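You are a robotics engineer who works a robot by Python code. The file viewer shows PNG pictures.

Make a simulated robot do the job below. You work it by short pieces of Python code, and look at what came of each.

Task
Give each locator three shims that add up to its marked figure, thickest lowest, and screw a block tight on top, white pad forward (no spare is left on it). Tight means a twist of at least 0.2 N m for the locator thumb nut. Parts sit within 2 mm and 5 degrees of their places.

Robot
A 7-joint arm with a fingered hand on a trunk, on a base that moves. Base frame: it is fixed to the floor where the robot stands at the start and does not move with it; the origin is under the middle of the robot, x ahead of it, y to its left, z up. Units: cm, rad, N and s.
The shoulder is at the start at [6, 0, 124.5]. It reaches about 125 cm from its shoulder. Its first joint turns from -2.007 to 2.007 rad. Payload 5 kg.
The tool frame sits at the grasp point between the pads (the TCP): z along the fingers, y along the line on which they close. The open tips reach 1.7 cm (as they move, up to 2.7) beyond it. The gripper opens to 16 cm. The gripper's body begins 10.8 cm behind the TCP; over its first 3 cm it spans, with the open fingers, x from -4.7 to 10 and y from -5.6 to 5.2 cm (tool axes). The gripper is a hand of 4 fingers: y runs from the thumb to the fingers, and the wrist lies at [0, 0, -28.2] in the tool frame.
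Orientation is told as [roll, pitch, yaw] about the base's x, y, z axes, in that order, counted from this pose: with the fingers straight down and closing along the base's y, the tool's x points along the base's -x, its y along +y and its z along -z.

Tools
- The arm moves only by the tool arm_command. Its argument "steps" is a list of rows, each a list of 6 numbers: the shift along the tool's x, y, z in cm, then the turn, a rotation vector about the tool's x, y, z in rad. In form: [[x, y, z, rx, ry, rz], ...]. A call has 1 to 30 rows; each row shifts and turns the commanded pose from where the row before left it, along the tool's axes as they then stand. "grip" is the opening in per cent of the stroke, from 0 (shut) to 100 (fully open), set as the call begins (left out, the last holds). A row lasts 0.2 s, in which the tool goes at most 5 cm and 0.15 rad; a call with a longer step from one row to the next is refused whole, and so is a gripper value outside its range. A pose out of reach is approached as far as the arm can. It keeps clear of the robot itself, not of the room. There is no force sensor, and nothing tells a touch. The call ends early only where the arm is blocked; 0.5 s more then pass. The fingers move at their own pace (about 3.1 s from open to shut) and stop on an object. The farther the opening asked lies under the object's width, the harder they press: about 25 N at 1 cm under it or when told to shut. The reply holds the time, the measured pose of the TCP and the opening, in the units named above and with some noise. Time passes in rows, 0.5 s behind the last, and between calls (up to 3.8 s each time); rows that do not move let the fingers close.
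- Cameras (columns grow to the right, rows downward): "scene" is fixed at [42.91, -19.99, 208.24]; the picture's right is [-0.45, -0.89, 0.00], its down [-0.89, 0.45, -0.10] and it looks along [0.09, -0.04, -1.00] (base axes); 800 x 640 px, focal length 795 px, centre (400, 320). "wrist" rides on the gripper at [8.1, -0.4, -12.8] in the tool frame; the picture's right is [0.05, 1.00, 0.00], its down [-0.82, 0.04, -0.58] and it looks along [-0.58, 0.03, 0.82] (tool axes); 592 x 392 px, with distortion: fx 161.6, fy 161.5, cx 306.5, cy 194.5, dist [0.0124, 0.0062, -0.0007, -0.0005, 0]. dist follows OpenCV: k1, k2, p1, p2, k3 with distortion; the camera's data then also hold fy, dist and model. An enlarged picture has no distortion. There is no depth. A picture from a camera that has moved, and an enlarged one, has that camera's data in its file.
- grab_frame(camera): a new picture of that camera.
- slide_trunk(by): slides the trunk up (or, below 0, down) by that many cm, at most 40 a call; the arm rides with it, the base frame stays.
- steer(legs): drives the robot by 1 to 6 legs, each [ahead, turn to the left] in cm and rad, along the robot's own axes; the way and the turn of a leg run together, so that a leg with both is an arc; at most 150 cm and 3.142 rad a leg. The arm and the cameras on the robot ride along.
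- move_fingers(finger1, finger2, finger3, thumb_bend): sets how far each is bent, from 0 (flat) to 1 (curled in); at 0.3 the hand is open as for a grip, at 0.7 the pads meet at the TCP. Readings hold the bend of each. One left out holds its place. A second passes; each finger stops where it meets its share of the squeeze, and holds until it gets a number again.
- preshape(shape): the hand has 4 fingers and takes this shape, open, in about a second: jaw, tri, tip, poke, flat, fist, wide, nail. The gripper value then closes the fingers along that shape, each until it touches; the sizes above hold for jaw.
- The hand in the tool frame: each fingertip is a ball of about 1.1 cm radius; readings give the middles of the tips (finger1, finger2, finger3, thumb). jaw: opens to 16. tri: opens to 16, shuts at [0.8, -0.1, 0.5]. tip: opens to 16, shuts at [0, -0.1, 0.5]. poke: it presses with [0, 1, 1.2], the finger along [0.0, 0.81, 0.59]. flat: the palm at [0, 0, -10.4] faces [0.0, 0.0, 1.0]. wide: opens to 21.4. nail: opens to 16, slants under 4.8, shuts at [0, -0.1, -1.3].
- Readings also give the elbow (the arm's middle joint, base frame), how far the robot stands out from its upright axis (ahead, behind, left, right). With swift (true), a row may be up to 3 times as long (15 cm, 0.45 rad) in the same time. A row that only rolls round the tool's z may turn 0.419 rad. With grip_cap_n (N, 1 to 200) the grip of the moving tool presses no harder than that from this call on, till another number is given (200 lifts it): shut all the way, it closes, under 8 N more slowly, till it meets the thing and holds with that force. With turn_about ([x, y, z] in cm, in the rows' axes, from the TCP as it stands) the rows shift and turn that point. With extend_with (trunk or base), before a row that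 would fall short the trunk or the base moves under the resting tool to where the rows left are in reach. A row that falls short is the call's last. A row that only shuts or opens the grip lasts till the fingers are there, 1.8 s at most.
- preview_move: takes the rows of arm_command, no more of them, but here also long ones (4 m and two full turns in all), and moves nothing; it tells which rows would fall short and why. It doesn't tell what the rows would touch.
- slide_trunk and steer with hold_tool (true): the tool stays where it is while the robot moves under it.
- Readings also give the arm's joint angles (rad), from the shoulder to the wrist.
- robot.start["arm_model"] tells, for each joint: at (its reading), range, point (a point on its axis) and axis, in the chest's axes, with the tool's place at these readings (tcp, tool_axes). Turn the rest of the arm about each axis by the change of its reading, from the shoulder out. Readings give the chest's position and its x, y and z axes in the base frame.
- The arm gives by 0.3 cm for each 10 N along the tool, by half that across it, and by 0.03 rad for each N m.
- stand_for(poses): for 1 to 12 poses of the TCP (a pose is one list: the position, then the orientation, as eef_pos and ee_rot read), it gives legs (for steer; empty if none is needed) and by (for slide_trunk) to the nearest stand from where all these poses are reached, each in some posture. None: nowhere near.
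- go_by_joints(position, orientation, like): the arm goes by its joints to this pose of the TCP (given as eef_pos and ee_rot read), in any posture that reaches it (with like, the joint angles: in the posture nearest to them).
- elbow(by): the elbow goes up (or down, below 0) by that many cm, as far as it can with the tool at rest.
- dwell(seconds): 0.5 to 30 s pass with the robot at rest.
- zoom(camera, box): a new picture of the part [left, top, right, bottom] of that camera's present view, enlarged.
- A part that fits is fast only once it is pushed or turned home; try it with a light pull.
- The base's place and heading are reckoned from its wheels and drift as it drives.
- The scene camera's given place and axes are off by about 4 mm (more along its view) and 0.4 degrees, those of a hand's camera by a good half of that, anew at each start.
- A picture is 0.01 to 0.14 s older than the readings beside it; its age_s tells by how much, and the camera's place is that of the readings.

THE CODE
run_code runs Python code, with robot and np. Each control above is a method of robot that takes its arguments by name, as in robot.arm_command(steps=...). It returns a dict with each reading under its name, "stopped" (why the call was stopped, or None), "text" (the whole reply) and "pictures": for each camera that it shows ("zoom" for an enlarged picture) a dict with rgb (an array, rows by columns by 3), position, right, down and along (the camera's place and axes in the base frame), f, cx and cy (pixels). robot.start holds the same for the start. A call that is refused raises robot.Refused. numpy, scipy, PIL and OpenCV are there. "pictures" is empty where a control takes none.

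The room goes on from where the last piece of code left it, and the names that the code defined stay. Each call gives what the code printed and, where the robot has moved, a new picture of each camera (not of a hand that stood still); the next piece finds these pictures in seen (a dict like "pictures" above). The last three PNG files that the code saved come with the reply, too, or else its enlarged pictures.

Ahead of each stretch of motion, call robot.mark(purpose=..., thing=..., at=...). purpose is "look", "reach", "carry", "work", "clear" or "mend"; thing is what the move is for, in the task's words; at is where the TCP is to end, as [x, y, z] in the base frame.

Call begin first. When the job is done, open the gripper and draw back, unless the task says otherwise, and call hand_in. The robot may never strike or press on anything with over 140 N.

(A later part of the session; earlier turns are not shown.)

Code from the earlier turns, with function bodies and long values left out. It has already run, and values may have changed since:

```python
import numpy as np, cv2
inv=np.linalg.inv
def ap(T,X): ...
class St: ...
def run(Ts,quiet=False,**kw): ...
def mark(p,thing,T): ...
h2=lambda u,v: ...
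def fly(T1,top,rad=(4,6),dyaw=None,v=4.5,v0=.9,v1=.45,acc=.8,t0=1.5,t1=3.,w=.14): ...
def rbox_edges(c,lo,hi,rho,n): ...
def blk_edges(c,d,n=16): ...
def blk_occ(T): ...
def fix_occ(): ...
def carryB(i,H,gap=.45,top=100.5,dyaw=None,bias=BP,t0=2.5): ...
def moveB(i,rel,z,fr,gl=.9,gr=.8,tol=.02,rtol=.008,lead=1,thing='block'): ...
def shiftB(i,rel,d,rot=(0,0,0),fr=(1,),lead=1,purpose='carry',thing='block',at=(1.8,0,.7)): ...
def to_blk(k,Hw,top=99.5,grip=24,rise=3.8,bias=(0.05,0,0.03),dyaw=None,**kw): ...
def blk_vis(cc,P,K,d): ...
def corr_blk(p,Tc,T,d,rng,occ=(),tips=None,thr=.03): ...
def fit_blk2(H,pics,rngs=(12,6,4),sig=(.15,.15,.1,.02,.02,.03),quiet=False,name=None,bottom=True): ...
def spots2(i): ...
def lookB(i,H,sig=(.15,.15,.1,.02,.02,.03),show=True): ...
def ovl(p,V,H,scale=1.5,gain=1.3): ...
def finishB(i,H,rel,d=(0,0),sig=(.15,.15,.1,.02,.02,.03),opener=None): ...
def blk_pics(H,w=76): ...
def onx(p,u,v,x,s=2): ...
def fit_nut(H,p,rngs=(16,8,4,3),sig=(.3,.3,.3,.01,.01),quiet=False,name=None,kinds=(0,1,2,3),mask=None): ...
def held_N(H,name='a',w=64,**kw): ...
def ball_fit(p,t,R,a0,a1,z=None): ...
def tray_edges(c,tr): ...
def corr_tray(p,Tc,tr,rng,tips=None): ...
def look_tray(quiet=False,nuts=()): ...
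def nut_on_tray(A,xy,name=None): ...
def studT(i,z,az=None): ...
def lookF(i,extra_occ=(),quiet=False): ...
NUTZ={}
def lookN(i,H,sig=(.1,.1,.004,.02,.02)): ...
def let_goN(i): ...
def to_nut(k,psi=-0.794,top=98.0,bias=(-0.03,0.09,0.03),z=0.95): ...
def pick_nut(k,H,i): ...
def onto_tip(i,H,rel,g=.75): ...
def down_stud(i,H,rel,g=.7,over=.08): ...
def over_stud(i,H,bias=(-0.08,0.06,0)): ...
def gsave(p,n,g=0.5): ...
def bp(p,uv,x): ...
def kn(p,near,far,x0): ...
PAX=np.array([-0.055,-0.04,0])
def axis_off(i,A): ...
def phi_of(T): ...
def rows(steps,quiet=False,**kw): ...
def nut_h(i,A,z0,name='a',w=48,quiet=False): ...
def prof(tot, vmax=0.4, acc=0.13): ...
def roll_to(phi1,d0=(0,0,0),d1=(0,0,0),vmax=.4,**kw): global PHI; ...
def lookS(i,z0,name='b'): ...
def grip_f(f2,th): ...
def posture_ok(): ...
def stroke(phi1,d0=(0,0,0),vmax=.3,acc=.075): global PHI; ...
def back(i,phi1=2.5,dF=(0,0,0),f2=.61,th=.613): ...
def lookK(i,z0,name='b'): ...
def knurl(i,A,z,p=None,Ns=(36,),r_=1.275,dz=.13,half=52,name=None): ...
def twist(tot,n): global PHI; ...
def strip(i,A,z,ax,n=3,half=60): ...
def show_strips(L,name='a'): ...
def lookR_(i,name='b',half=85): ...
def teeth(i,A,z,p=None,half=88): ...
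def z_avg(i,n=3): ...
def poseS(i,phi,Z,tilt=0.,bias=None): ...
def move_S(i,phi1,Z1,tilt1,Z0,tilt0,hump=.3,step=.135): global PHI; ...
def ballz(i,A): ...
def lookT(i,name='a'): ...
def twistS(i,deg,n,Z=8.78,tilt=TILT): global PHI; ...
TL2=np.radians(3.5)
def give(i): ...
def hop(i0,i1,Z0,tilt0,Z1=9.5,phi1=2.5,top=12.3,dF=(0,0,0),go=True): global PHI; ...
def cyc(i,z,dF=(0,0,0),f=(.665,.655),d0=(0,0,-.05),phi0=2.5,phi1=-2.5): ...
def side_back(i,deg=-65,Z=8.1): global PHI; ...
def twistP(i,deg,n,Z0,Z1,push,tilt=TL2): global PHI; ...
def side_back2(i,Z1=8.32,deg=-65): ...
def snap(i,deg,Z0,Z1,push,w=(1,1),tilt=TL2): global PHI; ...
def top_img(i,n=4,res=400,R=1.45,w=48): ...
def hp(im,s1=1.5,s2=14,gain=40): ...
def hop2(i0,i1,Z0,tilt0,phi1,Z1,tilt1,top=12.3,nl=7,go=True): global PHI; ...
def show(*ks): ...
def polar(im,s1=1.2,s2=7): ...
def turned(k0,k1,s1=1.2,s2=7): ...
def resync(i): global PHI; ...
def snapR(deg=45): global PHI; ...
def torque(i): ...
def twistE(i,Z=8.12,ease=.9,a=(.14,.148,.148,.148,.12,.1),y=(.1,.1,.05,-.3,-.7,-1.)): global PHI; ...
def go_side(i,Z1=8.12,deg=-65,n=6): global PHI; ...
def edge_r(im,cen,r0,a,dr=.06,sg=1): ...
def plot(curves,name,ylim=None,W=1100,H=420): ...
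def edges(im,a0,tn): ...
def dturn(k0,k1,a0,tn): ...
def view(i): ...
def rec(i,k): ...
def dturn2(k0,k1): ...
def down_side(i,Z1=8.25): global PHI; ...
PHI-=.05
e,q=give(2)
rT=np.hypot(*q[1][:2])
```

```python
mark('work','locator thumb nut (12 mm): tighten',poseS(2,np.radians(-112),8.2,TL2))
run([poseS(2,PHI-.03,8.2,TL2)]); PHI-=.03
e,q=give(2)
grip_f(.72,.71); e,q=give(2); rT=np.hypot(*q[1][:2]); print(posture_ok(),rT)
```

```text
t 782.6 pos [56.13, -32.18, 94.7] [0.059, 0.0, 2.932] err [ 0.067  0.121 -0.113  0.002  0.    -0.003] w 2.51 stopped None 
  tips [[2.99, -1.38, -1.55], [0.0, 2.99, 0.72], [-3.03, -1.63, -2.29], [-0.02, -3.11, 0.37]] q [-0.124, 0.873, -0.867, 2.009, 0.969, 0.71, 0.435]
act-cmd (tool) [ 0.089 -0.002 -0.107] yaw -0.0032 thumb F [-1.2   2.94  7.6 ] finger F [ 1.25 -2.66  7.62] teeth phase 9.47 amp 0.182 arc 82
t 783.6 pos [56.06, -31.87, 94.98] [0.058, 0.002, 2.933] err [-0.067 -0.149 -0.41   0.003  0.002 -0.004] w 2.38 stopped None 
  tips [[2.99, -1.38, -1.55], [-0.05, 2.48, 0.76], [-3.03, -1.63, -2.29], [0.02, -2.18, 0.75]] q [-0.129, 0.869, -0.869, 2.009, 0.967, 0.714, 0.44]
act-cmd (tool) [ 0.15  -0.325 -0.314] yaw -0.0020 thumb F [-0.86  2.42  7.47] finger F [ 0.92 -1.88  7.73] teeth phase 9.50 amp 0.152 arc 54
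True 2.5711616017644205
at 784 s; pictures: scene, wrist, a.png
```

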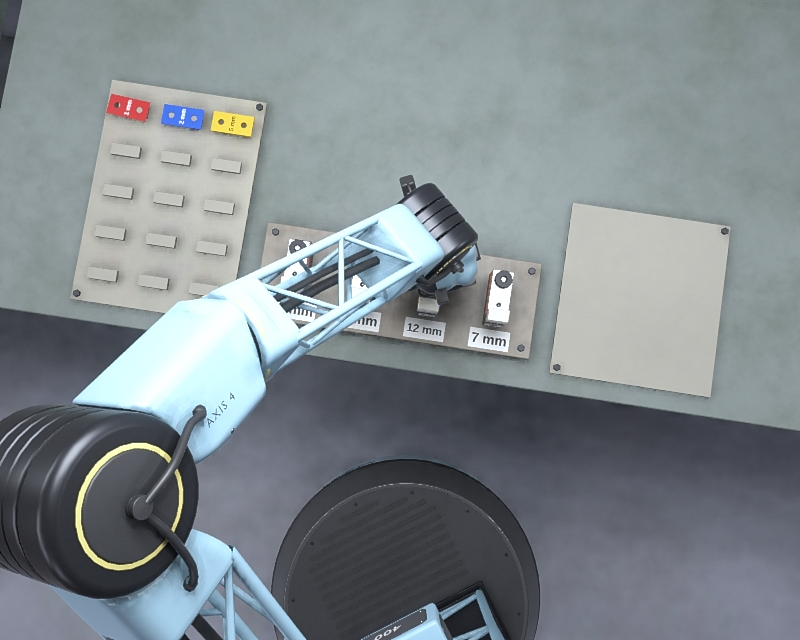

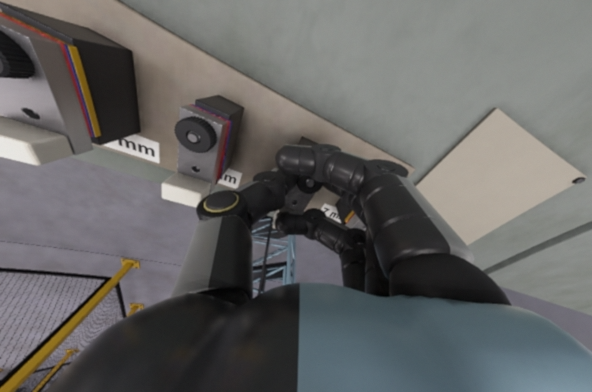

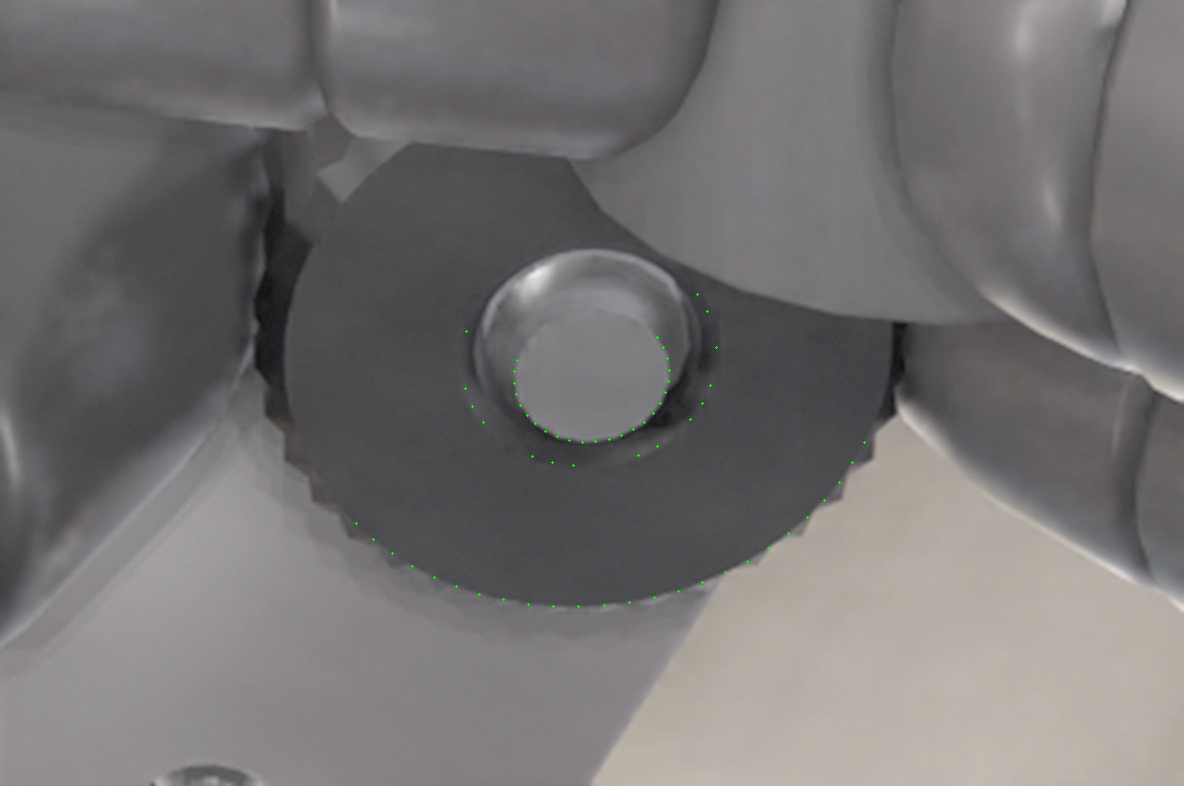

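```python
run([poseS(2,PHI-.02,8.5,TL2)]); PHI-=.02
grip_f(.73,.73); e,q=give(2); rT=np.hypot(*q[1][:2]); print(posture_ok(),rT,np.hypot(*q[0][:2]),St.r['bend'])
```

```text
t 784.2 pos [56.17, -31.89, 95.25] [0.054, 0.004, 2.912] err [ 0.041 -0.157 -0.381  0.007  0.004 -0.003] w 2.32 stopped None 
  tips [[2.99, -1.38, -1.55], [-0.03, 2.38, 0.81], [-3.03, -1.63, -2.29], [-0.01, -1.9, 0.68]] q [-0.131, 0.869, -0.873, 2.009, 0.969, 0.721, 0.457]
t 785.2 pos [56.27, -31.72, 95.07] [0.065, 0.001, 2.914] err [ 0.099 -0.356 -0.212 -0.004  0.001 -0.005] w 2.19 stopped None 
  tips [[2.99, -1.38, -1.55], [0.01, 2.47, 0.85], [-3.03, -1.63, -2.29], [0.01, -1.65, 0.61]] q [-0.14, 0.873, -0.876, 2.011, 0.967, 0.712, 0.463]
act-cmd (tool) [ 0.18  -0.519 -0.068] yaw -0.0054 thumb F [-0.67  2.12  7.67] finger F [ 0.91 -1.69  7.7 ] teeth phase 9.55 amp 0.137 arc 42
True 2.2232678677335516 1.9216023055485132 [0.83, 0.62, 0.86, 0.69]
at 785 s; pictures: scene, wrist, a.png
```

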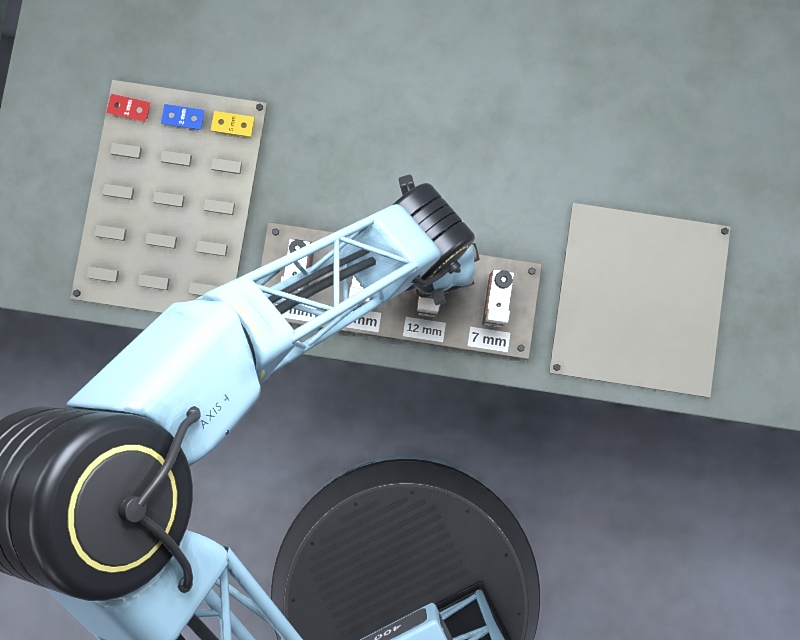

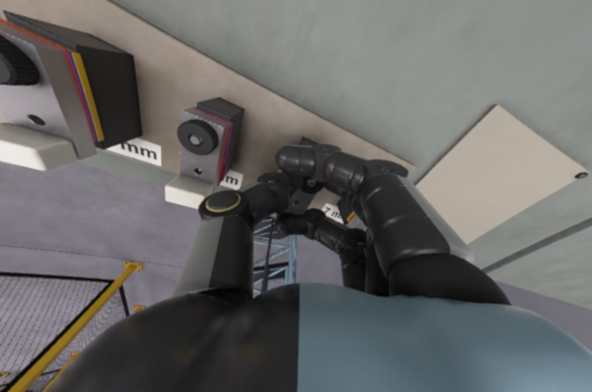

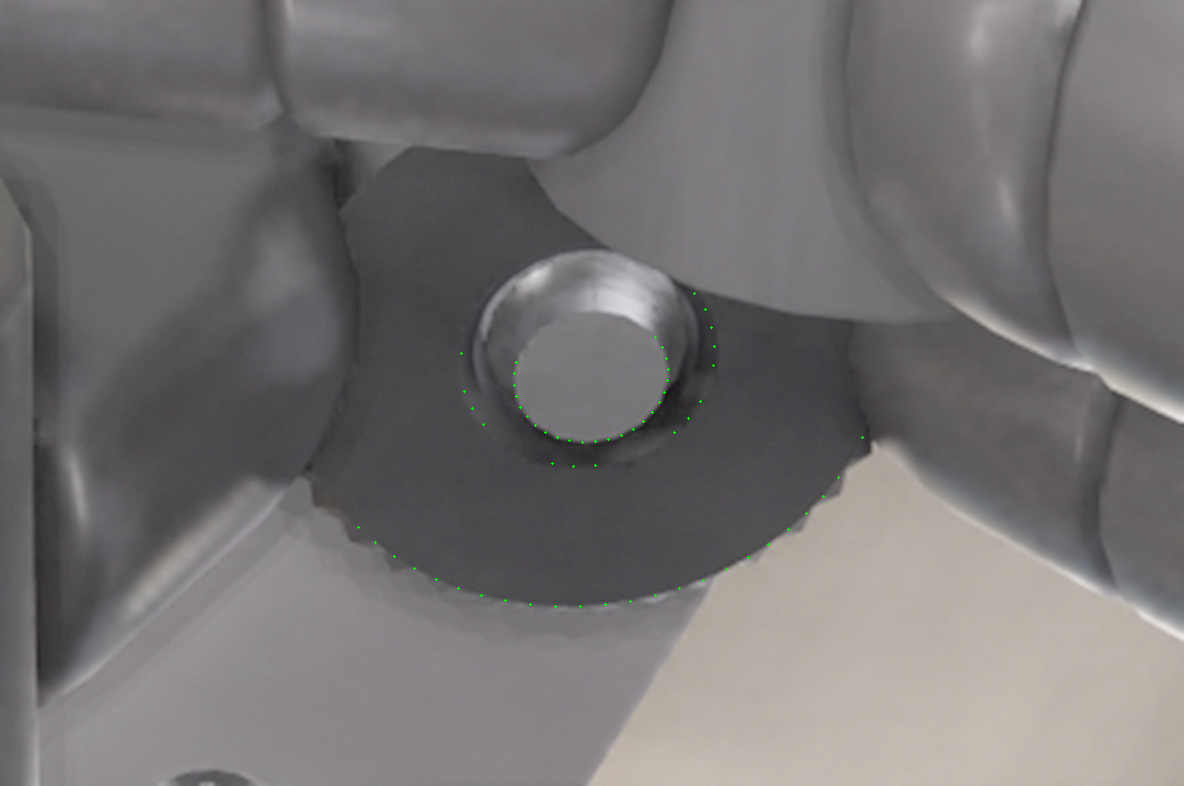

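```python
twistE(2,Z=8.45,y=(.15,.2,.15,-.2,-.65,-1.)); torque(2)
grip_f(.6,.613); assert posture_ok()
mark('clear','locator thumb nut (12 mm)',poseS(2,np.radians(-65),8.3,TL2))
go_side(2,Z1=8.3,deg=-65); give(2); print(z_avg(2,2)); rec(2,'L3r'); dturn2('L3q','L3r'); dturn2('L3p','L3r')
```

```text
t 786.8 pos [57.07, -31.66, 95.0] [0.063, 0.001, 2.114] err [ 0.136 -0.17  -0.236 -0.002  0.002 -0.009] w 1.99 stopped None 
  tips [[2.99, -1.38, -1.55], [0.02, 3.0, 0.96], [-3.03, -1.63, -2.29], [-0.03, -1.12, 0.08]] q [-0.223, 1.002, -1.028, 1.957, 1.061, 0.895, 1.22]
give [ 0.22 -0.15 -0.07] yaw -0.0135 net normal 11 N, along the rim -13 N thumb [1.04 1.99 8.16] finger [-0.55 -1.86  7.55]
t 788.0 pos [56.76, -31.78, 94.95] [0.061, -0.002, 2.107] err [ 0.081  0.154 -0.166  0.    -0.002 -0.002] w 2.49 stopped None 
  tips [[2.99, -1.38, -1.55], [-0.01, 3.11, 0.68], [-3.03, -1.63, -2.29], [0.0, -3.11, 0.46]] q [-0.22, 1.002, -1.026, 1.96, 1.065, 0.895, 1.22]
t 790.3 pos [56.05, -32.19, 94.83] [0.06, -0.002, 2.961] err [-0.014  0.151 -0.141  0.001 -0.002 -0.002] w 2.5 stopped None 
  tips [[2.99, -1.38, -1.55], [0.01, 2.92, 0.62], [-3.03, -1.63, -2.29], [0.0, -3.11, 0.46]] q [-0.126, 0.873, -0.869, 2.005, 0.963, 0.712, 0.412]
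act-cmd (tool) [ 0.172  0.07  -0.077] yaw -0.0016 thumb F [-1.16  2.88  7.59] finger F [ 1.4  -2.58  7.79] teeth phase 6.21 amp 0.179 arc 78
[6.973 6.973]
L3r [-2.561  0.637]
L3q -> L3r turn -5.1 +- 4.8 deg
L3p -> L3r turn -9.8 +- 4.0 deg
at 790 s; pictures: scene, wrist, a.png
```

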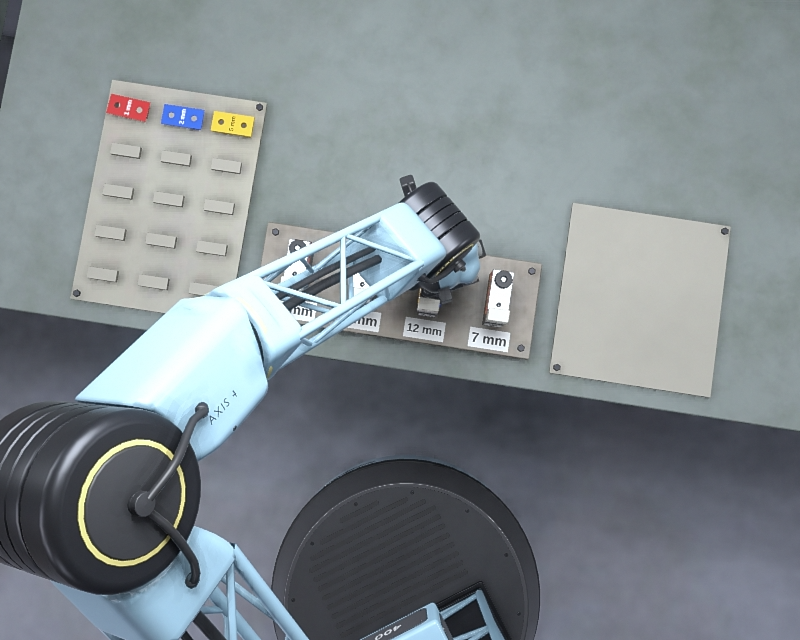

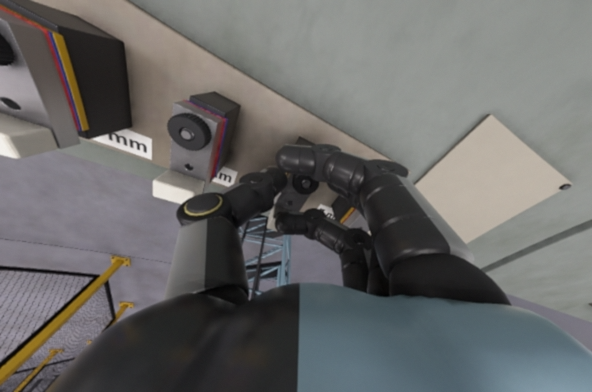

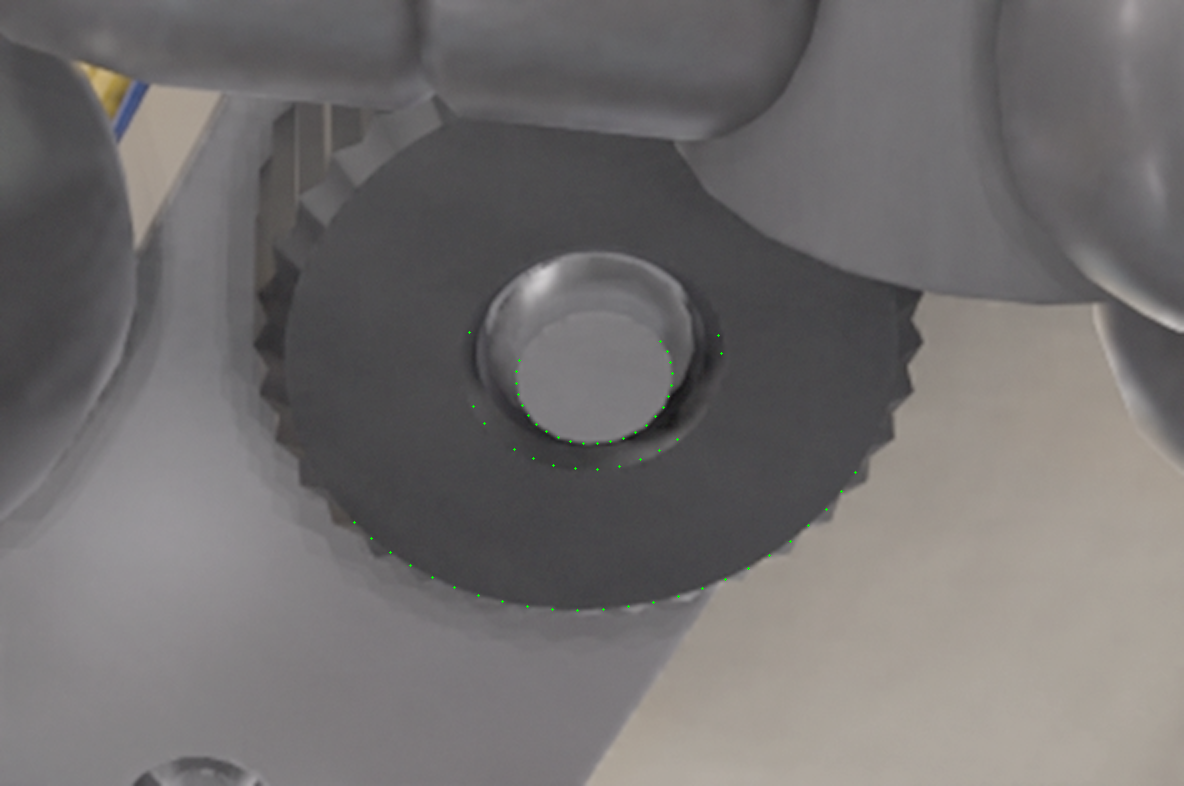

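```python
NUTZ[2]=6.98
hop(2,3,8.3,TL2,go=False)
```

```text
[[-1.13  0.    8.78]
 [-1.13  0.    9.91]
 [-1.03  0.   11.18]
 [-0.81  0.05 12.11]
 [-0.49  0.18 12.3 ]
 [-0.1   0.35 12.3 ]
 [ 0.29  0.55 12.3 ]
 [ 0.68  0.74 12.3 ]
 [ 1.07  0.9  12.3 ]
 [ 1.46  0.99 12.3 ]
 [ 1.86  1.   12.01]
 [ 2.18  1.   11.31]
 [ 2.39  1.   10.49]
 [ 2.5   1.    9.79]
 [ 2.5   1.    9.5 ]]
every row is in reach
fingertips at the last pose, as now bent (base frame): [[47.7, -42.5, 97.6], [49.3, -37.4, 95.4], [53.5, -41.0, 98.3], [51.1, -43.2, 95.6]]
at 790 s; pictures: scene, wrist
```

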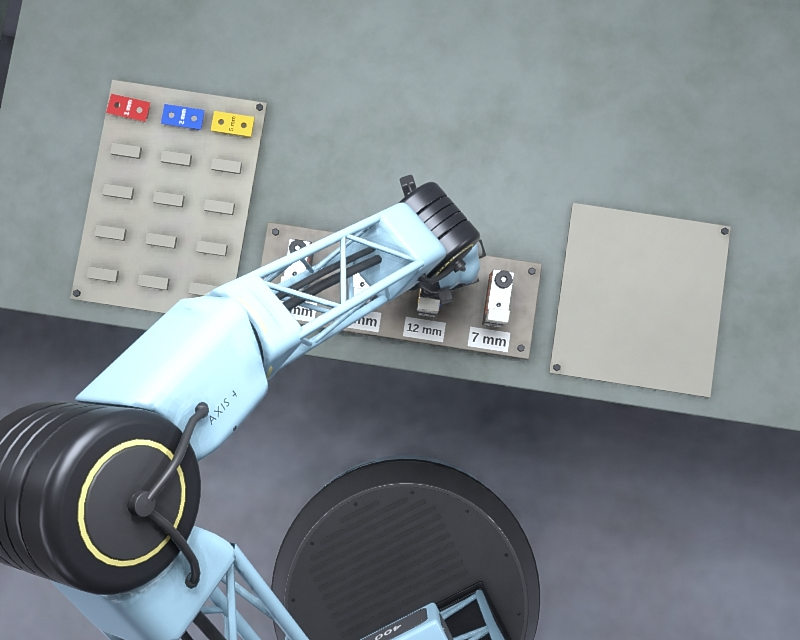

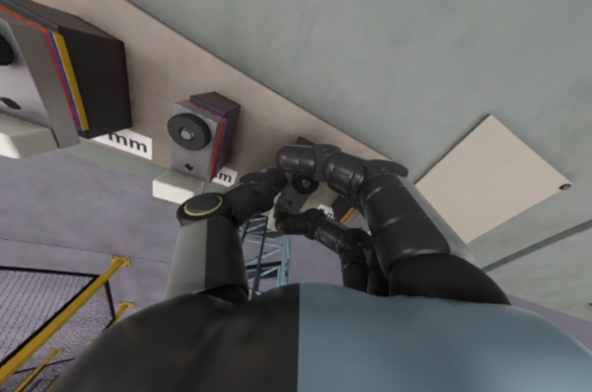

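```python
mark('reach','locator thumb nut (7 mm)',poseS(3,2.5,9.5))
hop(2,3,8.3,TL2,Z1=9.45)
o,z=lookS(3,7.485,'b')
if np.hypot(o[0],o[1])<.25 and not St.r['stopped']:
    mark('work','locator thumb nut (7 mm): screw down',poseS(3,-2.5,9.33))
    grip_f(.665,.655); assert posture_ok()
    stroke(-2.5,d0=(-.3*o[0],-.3*o[1],-.12))
    o,z=lookS(3,7.39,'b')
```

```text
t 793.8 pos [50.22, -40.2, 95.89] [0.0, -0.003, 0.316] err [-0.043 -0.041 -0.061 -0.    -0.003 -0.006] w 2.5 stopped None 
  tips [[2.99, -1.38, -1.55], [0.01, 2.92, 0.62], [-3.03, -1.63, -2.29], [0.03, -2.96, 0.35]] q [0.717, 0.639, -0.028, 1.99, 0.04, 0.51, -2.66]
axis [-0.031  0.064  9.417] tilt [-0.001 -0.002] dphi 0.0038 nut z 7.482 bend [0.83, 0.6, 0.86, 0.61]
t 795.1 pos [50.23, -40.21, 95.92] [0.0, -0.004, 0.316] err [-0.05  -0.054 -0.091 -0.    -0.004 -0.006] w 2.27 stopped None 
  tips [[2.99, -1.38, -1.55], [-0.09, 2.01, 0.69], [-3.03, -1.63, -2.29], [0.02, -2.31, 0.36]] q [0.717, 0.637, -0.028, 1.99, 0.04, 0.51, -2.66]
t 799.5 pos [50.05, -40.34, 95.86] [-0.005, -0.002, 1.596] err [ 0.142  0.116 -0.151  0.005 -0.002 -0.003] w 2.16 stopped None 
  tips [[2.99, -1.38, -1.55], [-0.08, 2.07, 0.67], [-3.03, -1.63, -2.29], [-0.05, -2.23, 0.47]] q [-0.051, 1.011, -1.08, 1.986, 1.166, 0.956, 1.452]
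axis [-0.004  0.016  9.397] tilt [-0.005 -0.001] dphi 0.0007 nut z 7.390 bend [0.83, 0.65, 0.86, 0.65]
at 799 s; pictures: scene, wrist, b.png
```

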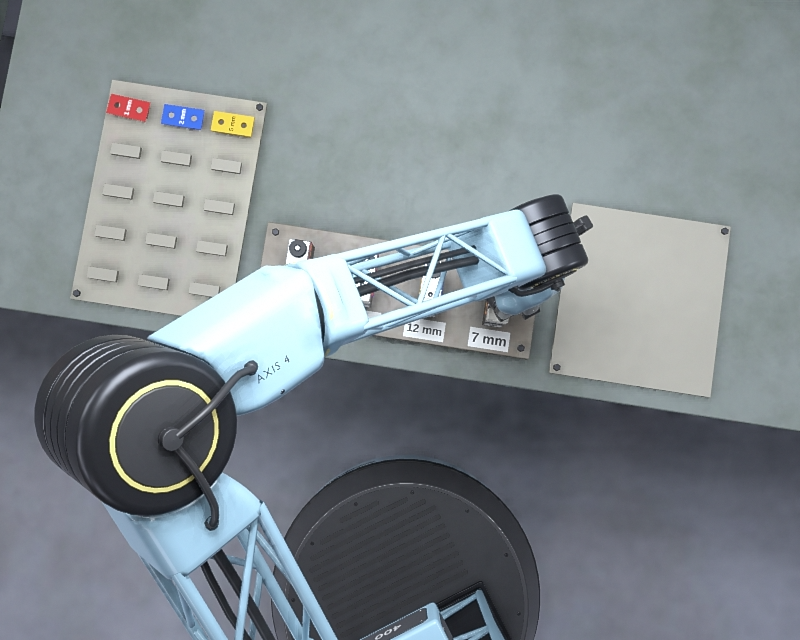

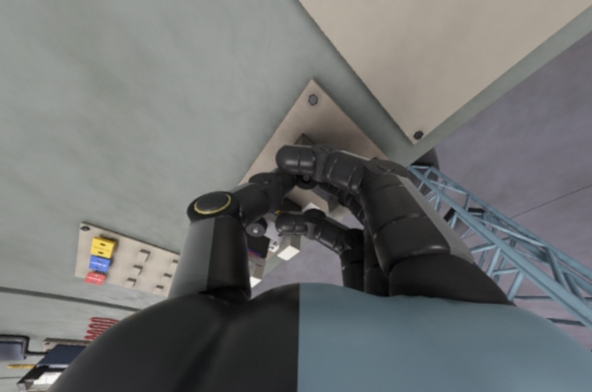

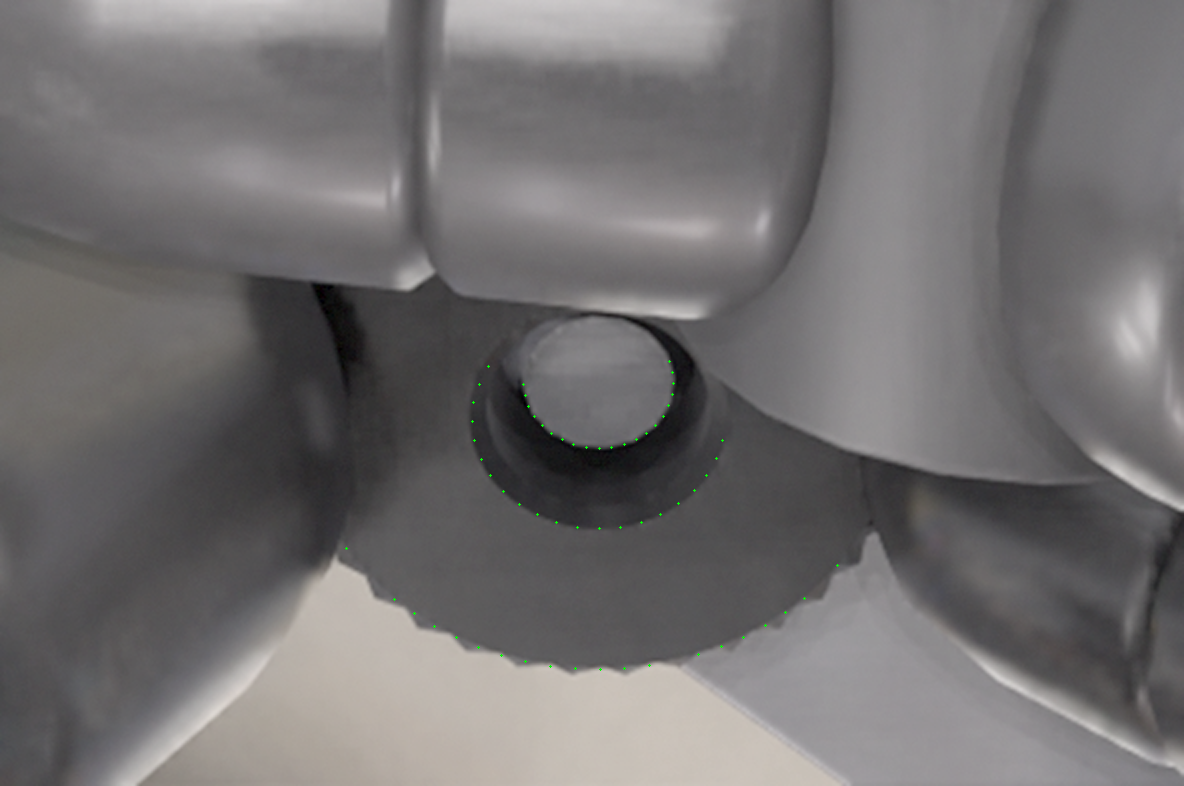

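```python
mark('work','locator thumb nut (7 mm): screw down',poseS(3,-2.5,9.08))
for dF,f in [((0,0,0),(.666,.656)),((0,0,-.02),(.668,.658)),((0,0,-.03),(.672,.661)),((0,0,-.04),(.675,.66))]:
    z0=z; o,z=cyc(3,z,dF=dF,f=f,d0=(0,0,-.04))
    if abs(z0-z-.098)>.025 or St.r['stopped']: print('check'); break
print(ap(inv(studT(3,0))@St.C,PAX).round(3)); lookT(3,'a')
```

```text
t 800.3 pos [50.07, -40.33, 95.82] [-0.004, -0.001, 1.6] err [ 0.133  0.096 -0.111  0.004 -0.001 -0.007] w 2.55 stopped None 
  tips [[2.99, -1.38, -1.55], [0.02, 2.85, 0.7], [-3.03, -1.63, -2.29], [-0.04, -3.12, 0.38]] q [-0.051, 1.011, -1.08, 1.986, 1.166, 0.955, 1.449]
t 804.2 pos [50.02, -40.33, 95.81] [0.0, -0.005, 0.315] err [ 0.177 -0.085 -0.101 -0.    -0.005 -0.005] w 2.5 stopped None 
  tips [[2.99, -1.38, -1.55], [0.02, 2.85, 0.7], [-3.03, -1.63, -2.29], [-0.02, -3.12, 0.42]] q [0.71, 0.639, -0.038, 1.988, 0.056, 0.513, -2.676]
axis [-0.023  0.002  9.311] tilt [ 0.001 -0.003] dphi 0.0042 nut z 7.387 bend [0.83, 0.61, 0.86, 0.61]
t 805.4 pos [50.03, -40.33, 95.89] [0.0, -0.005, 0.312] err [ 0.167 -0.088 -0.181 -0.    -0.005 -0.002] w 2.3 stopped None 
  tips [[2.99, -1.38, -1.55], [0.09, 1.97, 0.71], [-3.03, -1.63, -2.29], [-0.07, -2.36, 0.48]] q [0.709, 0.639, -0.04, 1.988, 0.056, 0.513, -2.674]
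t 809.9 pos [50.26, -40.41, 95.83] [-0.007, -0.001, 1.59] err [ 0.211 -0.085 -0.161  0.007 -0.001  0.003] w 2.16 stopped None 
  tips [[2.99, -1.38, -1.55], [0.03, 2.11, 0.71], [-3.03, -1.63, -2.29], [0.01, -2.07, 0.22]] q [-0.059, 1.026, -1.096, 1.986, 1.182, 0.969, 1.452]
axis [ 0.07  -0.024  9.389] tilt [-0.004  0.001] dphi -0.0080 nut z 7.293 bend [0.83, 0.64, 0.86, 0.65]
t 810.8 pos [50.24, -40.28, 95.73] [-0.002, -0.001, 1.593] err [ 0.08  -0.068 -0.061  0.002 -0.001  0.   ] w 2.55 stopped None 
  tips [[2.99, -1.38, -1.55], [0.02, 2.92, 0.59], [-3.03, -1.63, -2.29], [-0.05, -3.25, 0.4]] q [-0.058, 1.026, -1.093, 1.984, 1.182, 0.969, 1.449]
t 814.7 pos [50.32, -40.37, 95.59] [-0.002, 0.0, 0.317] err [-0.091 -0.207  0.059  0.002 -0.    -0.007] w 2.5 stopped None 
  tips [[2.99, -1.38, -1.55], [0.02, 2.8, 0.6], [-3.03, -1.63, -2.29], [0.04, -3.08, 0.45]] q [0.698, 0.642, -0.052, 1.984, 0.061, 0.513, -2.679]
axis [ 0.07  -0.012  9.227] tilt [-0.     0.004] dphi 0.0052 nut z 7.287 bend [0.83, 0.61, 0.86, 0.6]
t 815.9 pos [50.18, -40.31, 95.93] [-0.001, 0.0, 0.313] err [ 0.024 -0.107 -0.281  0.001 -0.    -0.003] w 2.3 stopped None 
  tips [[2.99, -1.38, -1.55], [-0.02, 2.02, 0.67], [-3.03, -1.63, -2.29], [0.04, -2.31, 0.52]] q [0.698, 0.641, -0.052, 1.986, 0.063, 0.513, -2.677]
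t 820.3 pos [50.16, -40.35, 95.89] [-0.005, -0.004, 1.598] err [ 0.169 -0.006 -0.281  0.005 -0.004 -0.005] w 2.22 stopped None 
  tips [[2.99, -1.38, -1.55], [0.01, 2.08, 0.77], [-3.03, -1.63, -2.29], [0.02, -2.17, 0.41]] q [-0.056, 1.023, -1.093, 1.984, 1.178, 0.97, 1.445]
axis [ 0.033 -0.028  9.34 ] tilt [-0.005 -0.002] dphi -0.0000 nut z 7.191 bend [0.83, 0.65, 0.86, 0.66]
t 821.1 pos [50.22, -40.26, 95.67] [-0.003, -0.003, 1.6] err [ 0.081 -0.068 -0.061  0.003 -0.003 -0.007] w 2.58 stopped None 
  tips [[2.99, -1.38, -1.55], [0.01, 2.87, 0.71], [-3.03, -1.63, -2.29], [0.02, -3.16, 0.37]] q [-0.054, 1.025, -1.091, 1.984, 1.178, 0.969, 1.442]
t 825.1 pos [50.19, -40.22, 95.65] [0.002, -0.002, 0.316] err [-0.026 -0.05  -0.071 -0.002 -0.002 -0.006] w 2.52 stopped None 
  tips [[2.99, -1.38, -1.55], [-0.01, 2.81, 0.6], [-3.03, -1.63, -2.29], [0.1, -3.05, 0.4]] q [0.684, 0.644, -0.07, 1.984, 0.089, 0.517, -2.705]
axis [ 0.021 -0.026  9.19 ] tilt [0.002 0.001] dphi 0.0051 nut z 7.184 bend [0.83, 0.61, 0.86, 0.61]
t 826.2 pos [50.2, -40.45, 95.72] [0.001, -0.002, 0.311] err [ 0.034 -0.272 -0.141 -0.001 -0.002 -0.001] w 2.27 stopped None 
  tips [[2.99, -1.38, -1.55], [-0.02, 2.18, 0.87], [-3.03, -1.63, -2.29], [0.02, -2.1, 0.48]] q [0.684, 0.642, -0.072, 1.984, 0.089, 0.517, -2.704]
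t 830.6 pos [50.15, -40.31, 95.75] [-0.005, -0.004, 1.596] err [ 0.142  0.002 -0.211  0.005 -0.004 -0.003] w 2.11 stopped None 
  tips [[2.99, -1.38, -1.55], [0.04, 2.18, 0.71], [-3.03, -1.63, -2.29], [-0.01, -1.83, 0.31]] q [-0.056, 1.025, -1.094, 1.984, 1.182, 0.97, 1.443]
axis [ 0.08  -0.004  9.371] tilt [-0.007 -0.002] dphi 0.0010 nut z 7.096 bend [0.83, 0.64, 0.86, 0.66]
t 831.4 pos [50.04, -40.27, 95.78] [-0.003, -0.005, 1.6] err [ 0.1    0.111 -0.241  0.003 -0.005 -0.007] w 2.53 stopped None 
  tips [[2.99, -1.38, -1.55], [-0.01, 2.87, 0.72], [-3.03, -1.63, -2.29], [-0.04, -3.15, 0.37]] q [-0.061, 1.035, -1.101, 1.986, 1.187, 0.981, 1.436]
t 835.4 pos [50.14, -40.26, 95.51] [0.002, 0.0, 0.321] err [ 0.037 -0.085 -0.011 -0.002  0.    -0.011] w 2.52 stopped None 
  tips [[2.99, -1.38, -1.55], [-0.02, 2.91, 0.73], [-3.03, -1.63, -2.29], [0.1, -3.06, 0.3]] q [0.682, 0.648, -0.072, 1.984, 0.089, 0.517, -2.709]
axis [-0.053  0.027  9.047] tilt [0.005 0.004] dphi 0.0095 nut z 7.090 bend [0.83, 0.61, 0.86, 0.6]
t 836.5 pos [50.06, -40.35, 95.73] [0.001, 0.0, 0.316] err [ 0.14  -0.147 -0.231 -0.001  0.    -0.006] w 2.26 stopped None 
  tips [[2.99, -1.38, -1.55], [0.0, 2.12, 0.82], [-3.03, -1.63, -2.29], [-0.01, -2.16, 0.55]] q [0.682, 0.646, -0.073, 1.983, 0.089, 0.518, -2.705]
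t 840.9 pos [50.1, -40.3, 95.71] [-0.005, 0.001, 1.589] err [ 0.11   0.062 -0.251  0.005  0.001  0.004] w 2.26 stopped None 
  tips [[2.99, -1.38, -1.55], [0.0, 2.12, 0.82], [-3.03, -1.63, -2.29], [-0.01, -2.2, 0.5]] q [-0.065, 1.033, -1.105, 1.988, 1.192, 0.976, 1.445]
axis [ 0.024 -0.041  9.231] tilt [-0.005  0.002] dphi -0.0044 nut z 6.994 bend [0.83, 0.65, 0.86, 0.67]
[-0.075  0.068  9.083]
axis [ 0.028 -0.04   9.231] PHI -2.500 dphi -0.0044 q7 1.445 nut z 6.998 teeth phase 8.21 amp 0.176 arc 58 | finger r 2.11 z 8.25, thumb r 2.21 z 8.59
at 841 s; pictures: scene, wrist, b.png, a.png
```

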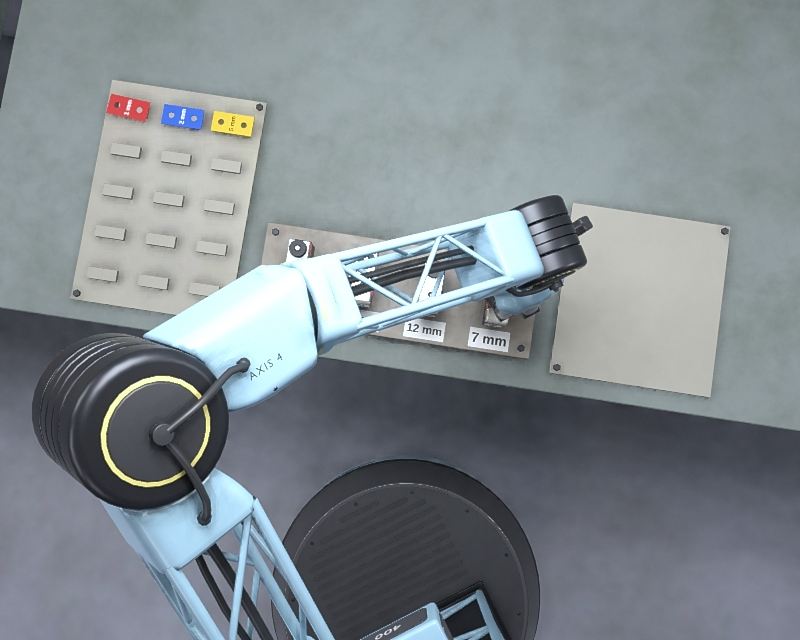

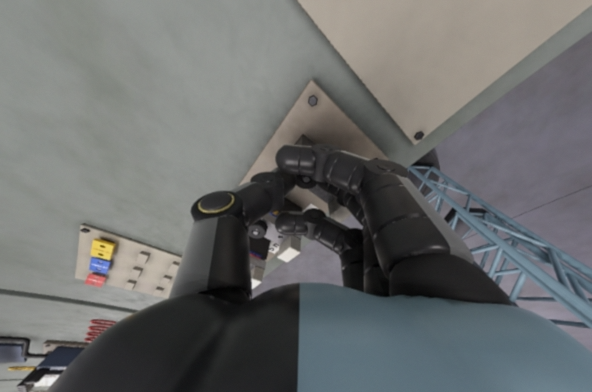

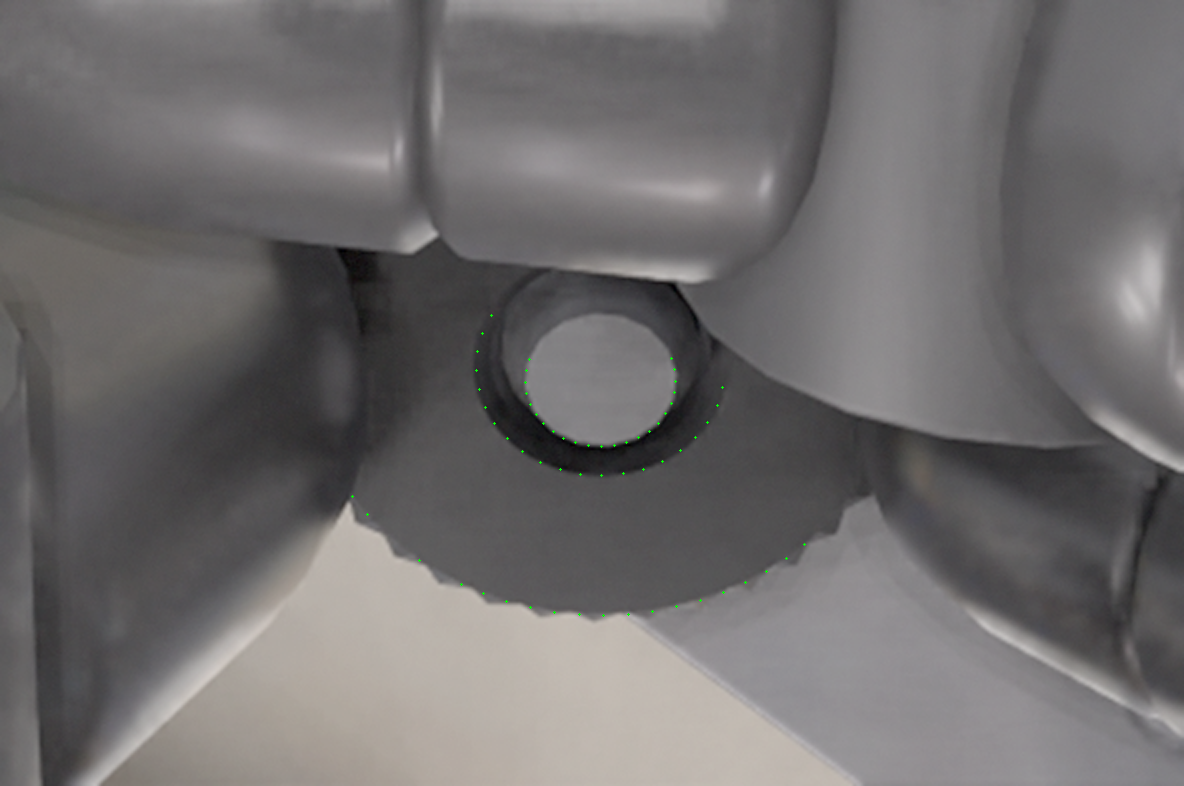

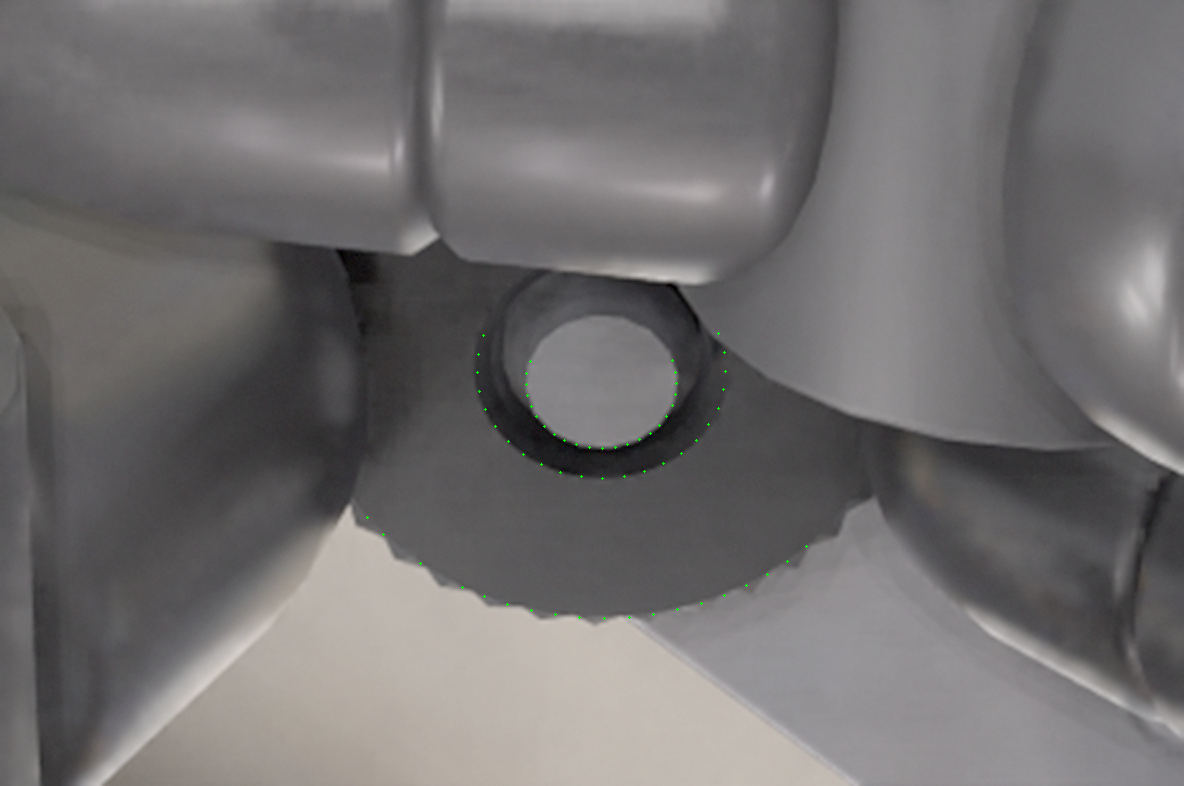

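```python
mark('work','locator thumb nut (7 mm): screw down',poseS(3,-1.93,9.05))
grip_f(.61,.613); assert posture_ok()
roll_to(-.62,d0=(0,0,.3),d1=(.03,-.03,-.33))
o,z=lookS(3,6.99,None)
grip_f(.675,.662); assert posture_ok()
stroke(-1.93,d0=(-.4*o[0],-.4*o[1],-.02)); lookT(3,'a')
mark('work','locator thumb nut (7 mm): tighten',poseS(3,np.radians(-66),8.3,TL2))
grip_f(.605,.613); assert posture_ok()
move_S(3,np.radians(-66),8.3,TL2,9.033,0.,hump=.1)
e,q=give(3); print(z_avg(3,2)); rec(3,'L4p'); dturn2('L1E','L4p'); dturn2('L3r','L4p')
```

```text
t 842.1 pos [50.23, -40.25, 95.68] [-0.001, 0.0, 1.593] err [ 0.063 -0.069 -0.221  0.001  0.     0.   ] w 2.68 stopped None 
  tips [[2.99, -1.38, -1.55], [0.0, 2.53, 0.86], [-3.03, -1.63, -2.29], [0.05, -3.33, 0.43]] q [-0.066, 1.035, -1.105, 1.986, 1.187, 0.977, 1.447]
t 844.6 pos [50.22, -40.38, 95.51] [-0.002, 0.003, -2.803] err [ 0.002  0.159 -0.081  0.002  0.003 -0.007] w 2.51 stopped None 
  tips [[2.99, -1.38, -1.55], [0.02, 2.78, 0.73], [-3.03, -1.63, -2.29], [0.01, -3.11, 0.52]] q [0.117, 0.831, -0.81, 1.983, 0.915, 0.745, -0.265]
axis [-0.006  0.04   9.155] tilt [-0.003  0.002] dphi 0.0056 nut z 6.988 bend [0.83, 0.61, 0.86, 0.61]
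t 845.8 pos [50.16, -40.31, 95.73] [-0.002, 0.003, -2.805] err [-0.032  0.073 -0.301  0.002  0.003 -0.005] w 2.26 stopped None 
  tips [[2.99, -1.38, -1.55], [0.0, 2.06, 0.8], [-3.03, -1.63, -2.29], [0.02, -2.12, 0.5]] q [0.117, 0.831, -0.812, 1.983, 0.913, 0.749, -0.262]
t 847.9 pos [50.09, -40.32, 95.71] [-0.002, -0.002, 2.17] err [ 0.023  0.099 -0.301  0.002 -0.002 -0.007] w 2.28 stopped None 
  tips [[2.99, -1.38, -1.55], [0.01, 2.04, 0.67], [-3.03, -1.63, -2.29], [0.05, -2.23, 0.49]] q [-0.021, 0.977, -1.031, 1.981, 1.121, 0.913, 0.908]
axis [ 0.081 -0.101  9.206] PHI -1.930 dphi 0.0065 q7 0.908 nut z 6.968 teeth phase 9.15 amp 0.164 arc 15 | finger r 2.10 z 8.39, thumb r 2.18 z 8.57
t 849.1 pos [50.19, -40.24, 95.46] [0.001, -0.004, 2.167] err [ 0.013 -0.028 -0.051 -0.001 -0.004 -0.004] w 2.53 stopped None 
  tips [[2.99, -1.38, -1.55], [-0.01, 2.95, 0.7], [-3.03, -1.63, -2.29], [-0.04, -3.22, 0.33]] q [-0.023, 0.977, -1.03, 1.984, 1.122, 0.911, 0.908]
t 851.0 pos [50.28, -40.27, 94.9] [0.061, -0.003, 2.948] err [ 0.008  0.085 -0.216  0.    -0.003 -0.007] w 2.51 stopped None 
  tips [[2.99, -1.38, -1.55], [-0.01, 2.95, 0.7], [-3.03, -1.63, -2.29], [-0.1, -3.04, 0.41]] q [0.012, 0.901, -0.916, 2.004, 1.019, 0.745, 0.216]
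act-cmd (tool) [ 0.176 -0.063 -0.117] yaw -0.0060 thumb F [-1.24  2.91  7.67] finger F [ 1.31 -2.51  7.74] teeth phase 0.02 amp 0.147 arc 71
[6.972 6.972]
L4p [-2.558  0.637]
L1E -> L4p turn 30.9 +- 2.7 deg
L3r -> L4p turn 26.2 +- 3.3 deg
at 851 s; pictures: scene, wrist, a.png
```

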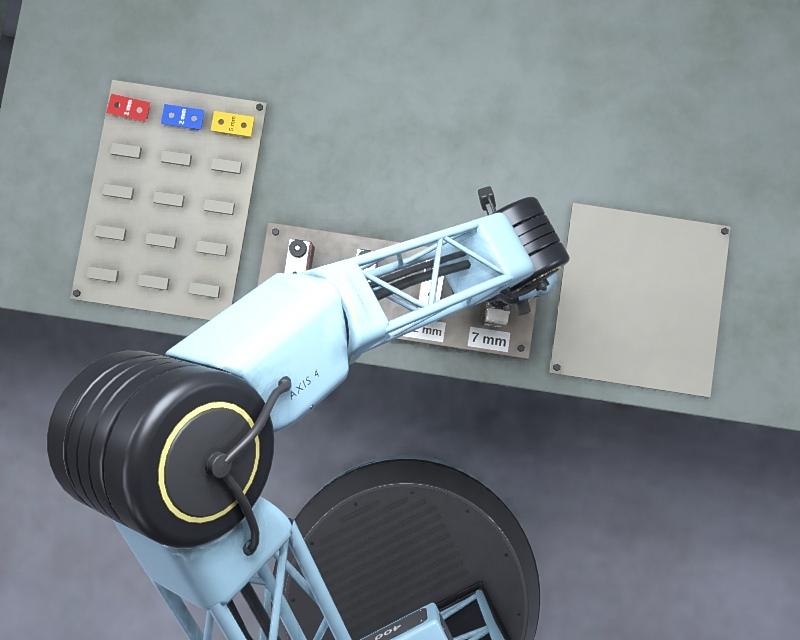

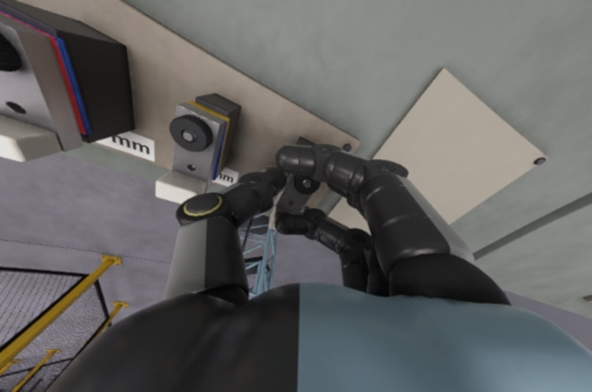

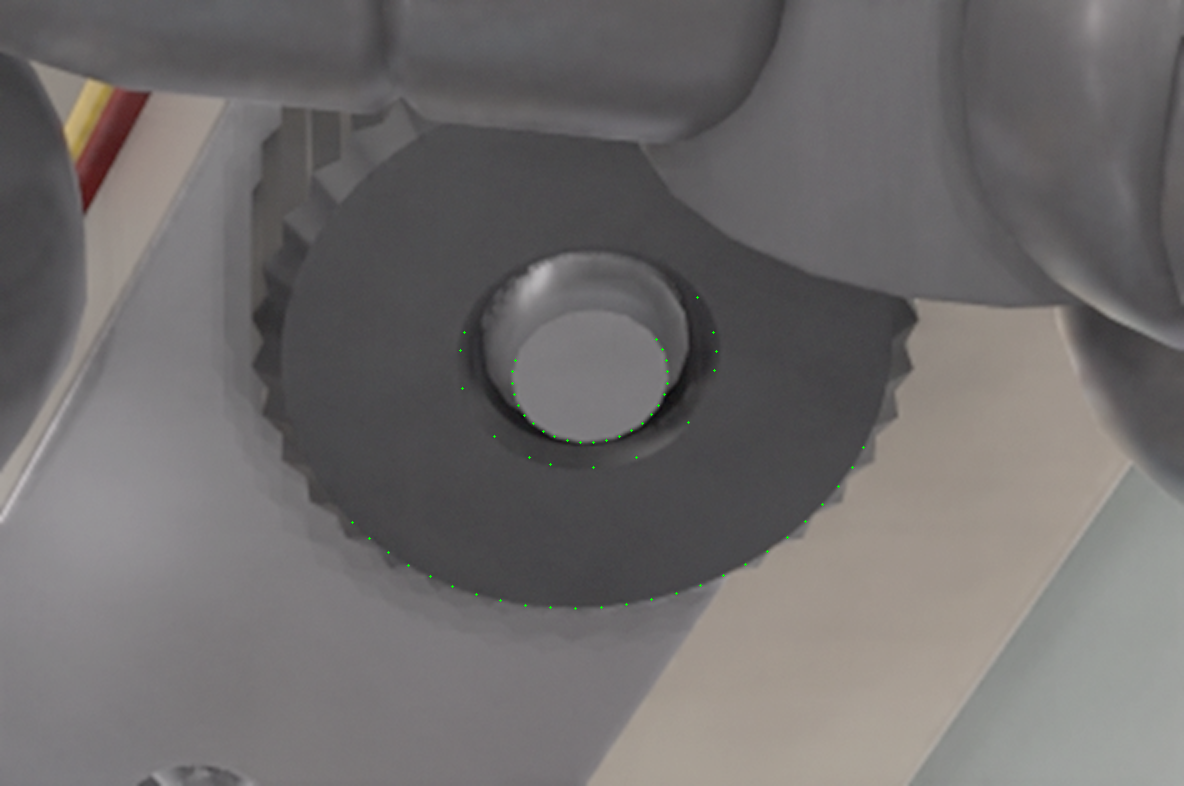

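```python
grip_f(.73,.72); e,q=give(3); rT=np.hypot(*q[1][:2]); print(posture_ok(),rT)
if posture_ok() and rT>2.3:
    run([poseS(3,PHI-.03,8.53,TL2)]); PHI-=.03
    grip_f(.73,.73); e,q=give(3); rT=np.hypot(*q[1][:2]); print(posture_ok(),rT)
```

```text
t 852.3 pos [50.63, -39.73, 95.4] [0.056, 0.0, 2.948] err [ 0.244 -0.482 -0.751  0.005  0.    -0.007] w 2.03 stopped None 
  tips [[2.99, -1.38, -1.55], [0.07, 2.36, 0.64], [-3.03, -1.63, -2.29], [0.02, -0.92, 0.13]] q [0.003, 0.892, -0.922, 2.004, 1.014, 0.756, 0.227]
act-cmd (tool) [ 0.363 -0.575 -0.65 ] yaw -0.0047 thumb F [-0.31  1.63  8.58] finger F [ 1.09 -1.36  8.25] teeth phase 0.79 amp 0.083 arc 41
True 1.65690466420426
at 852 s; pictures: scene, wrist, a.png
```

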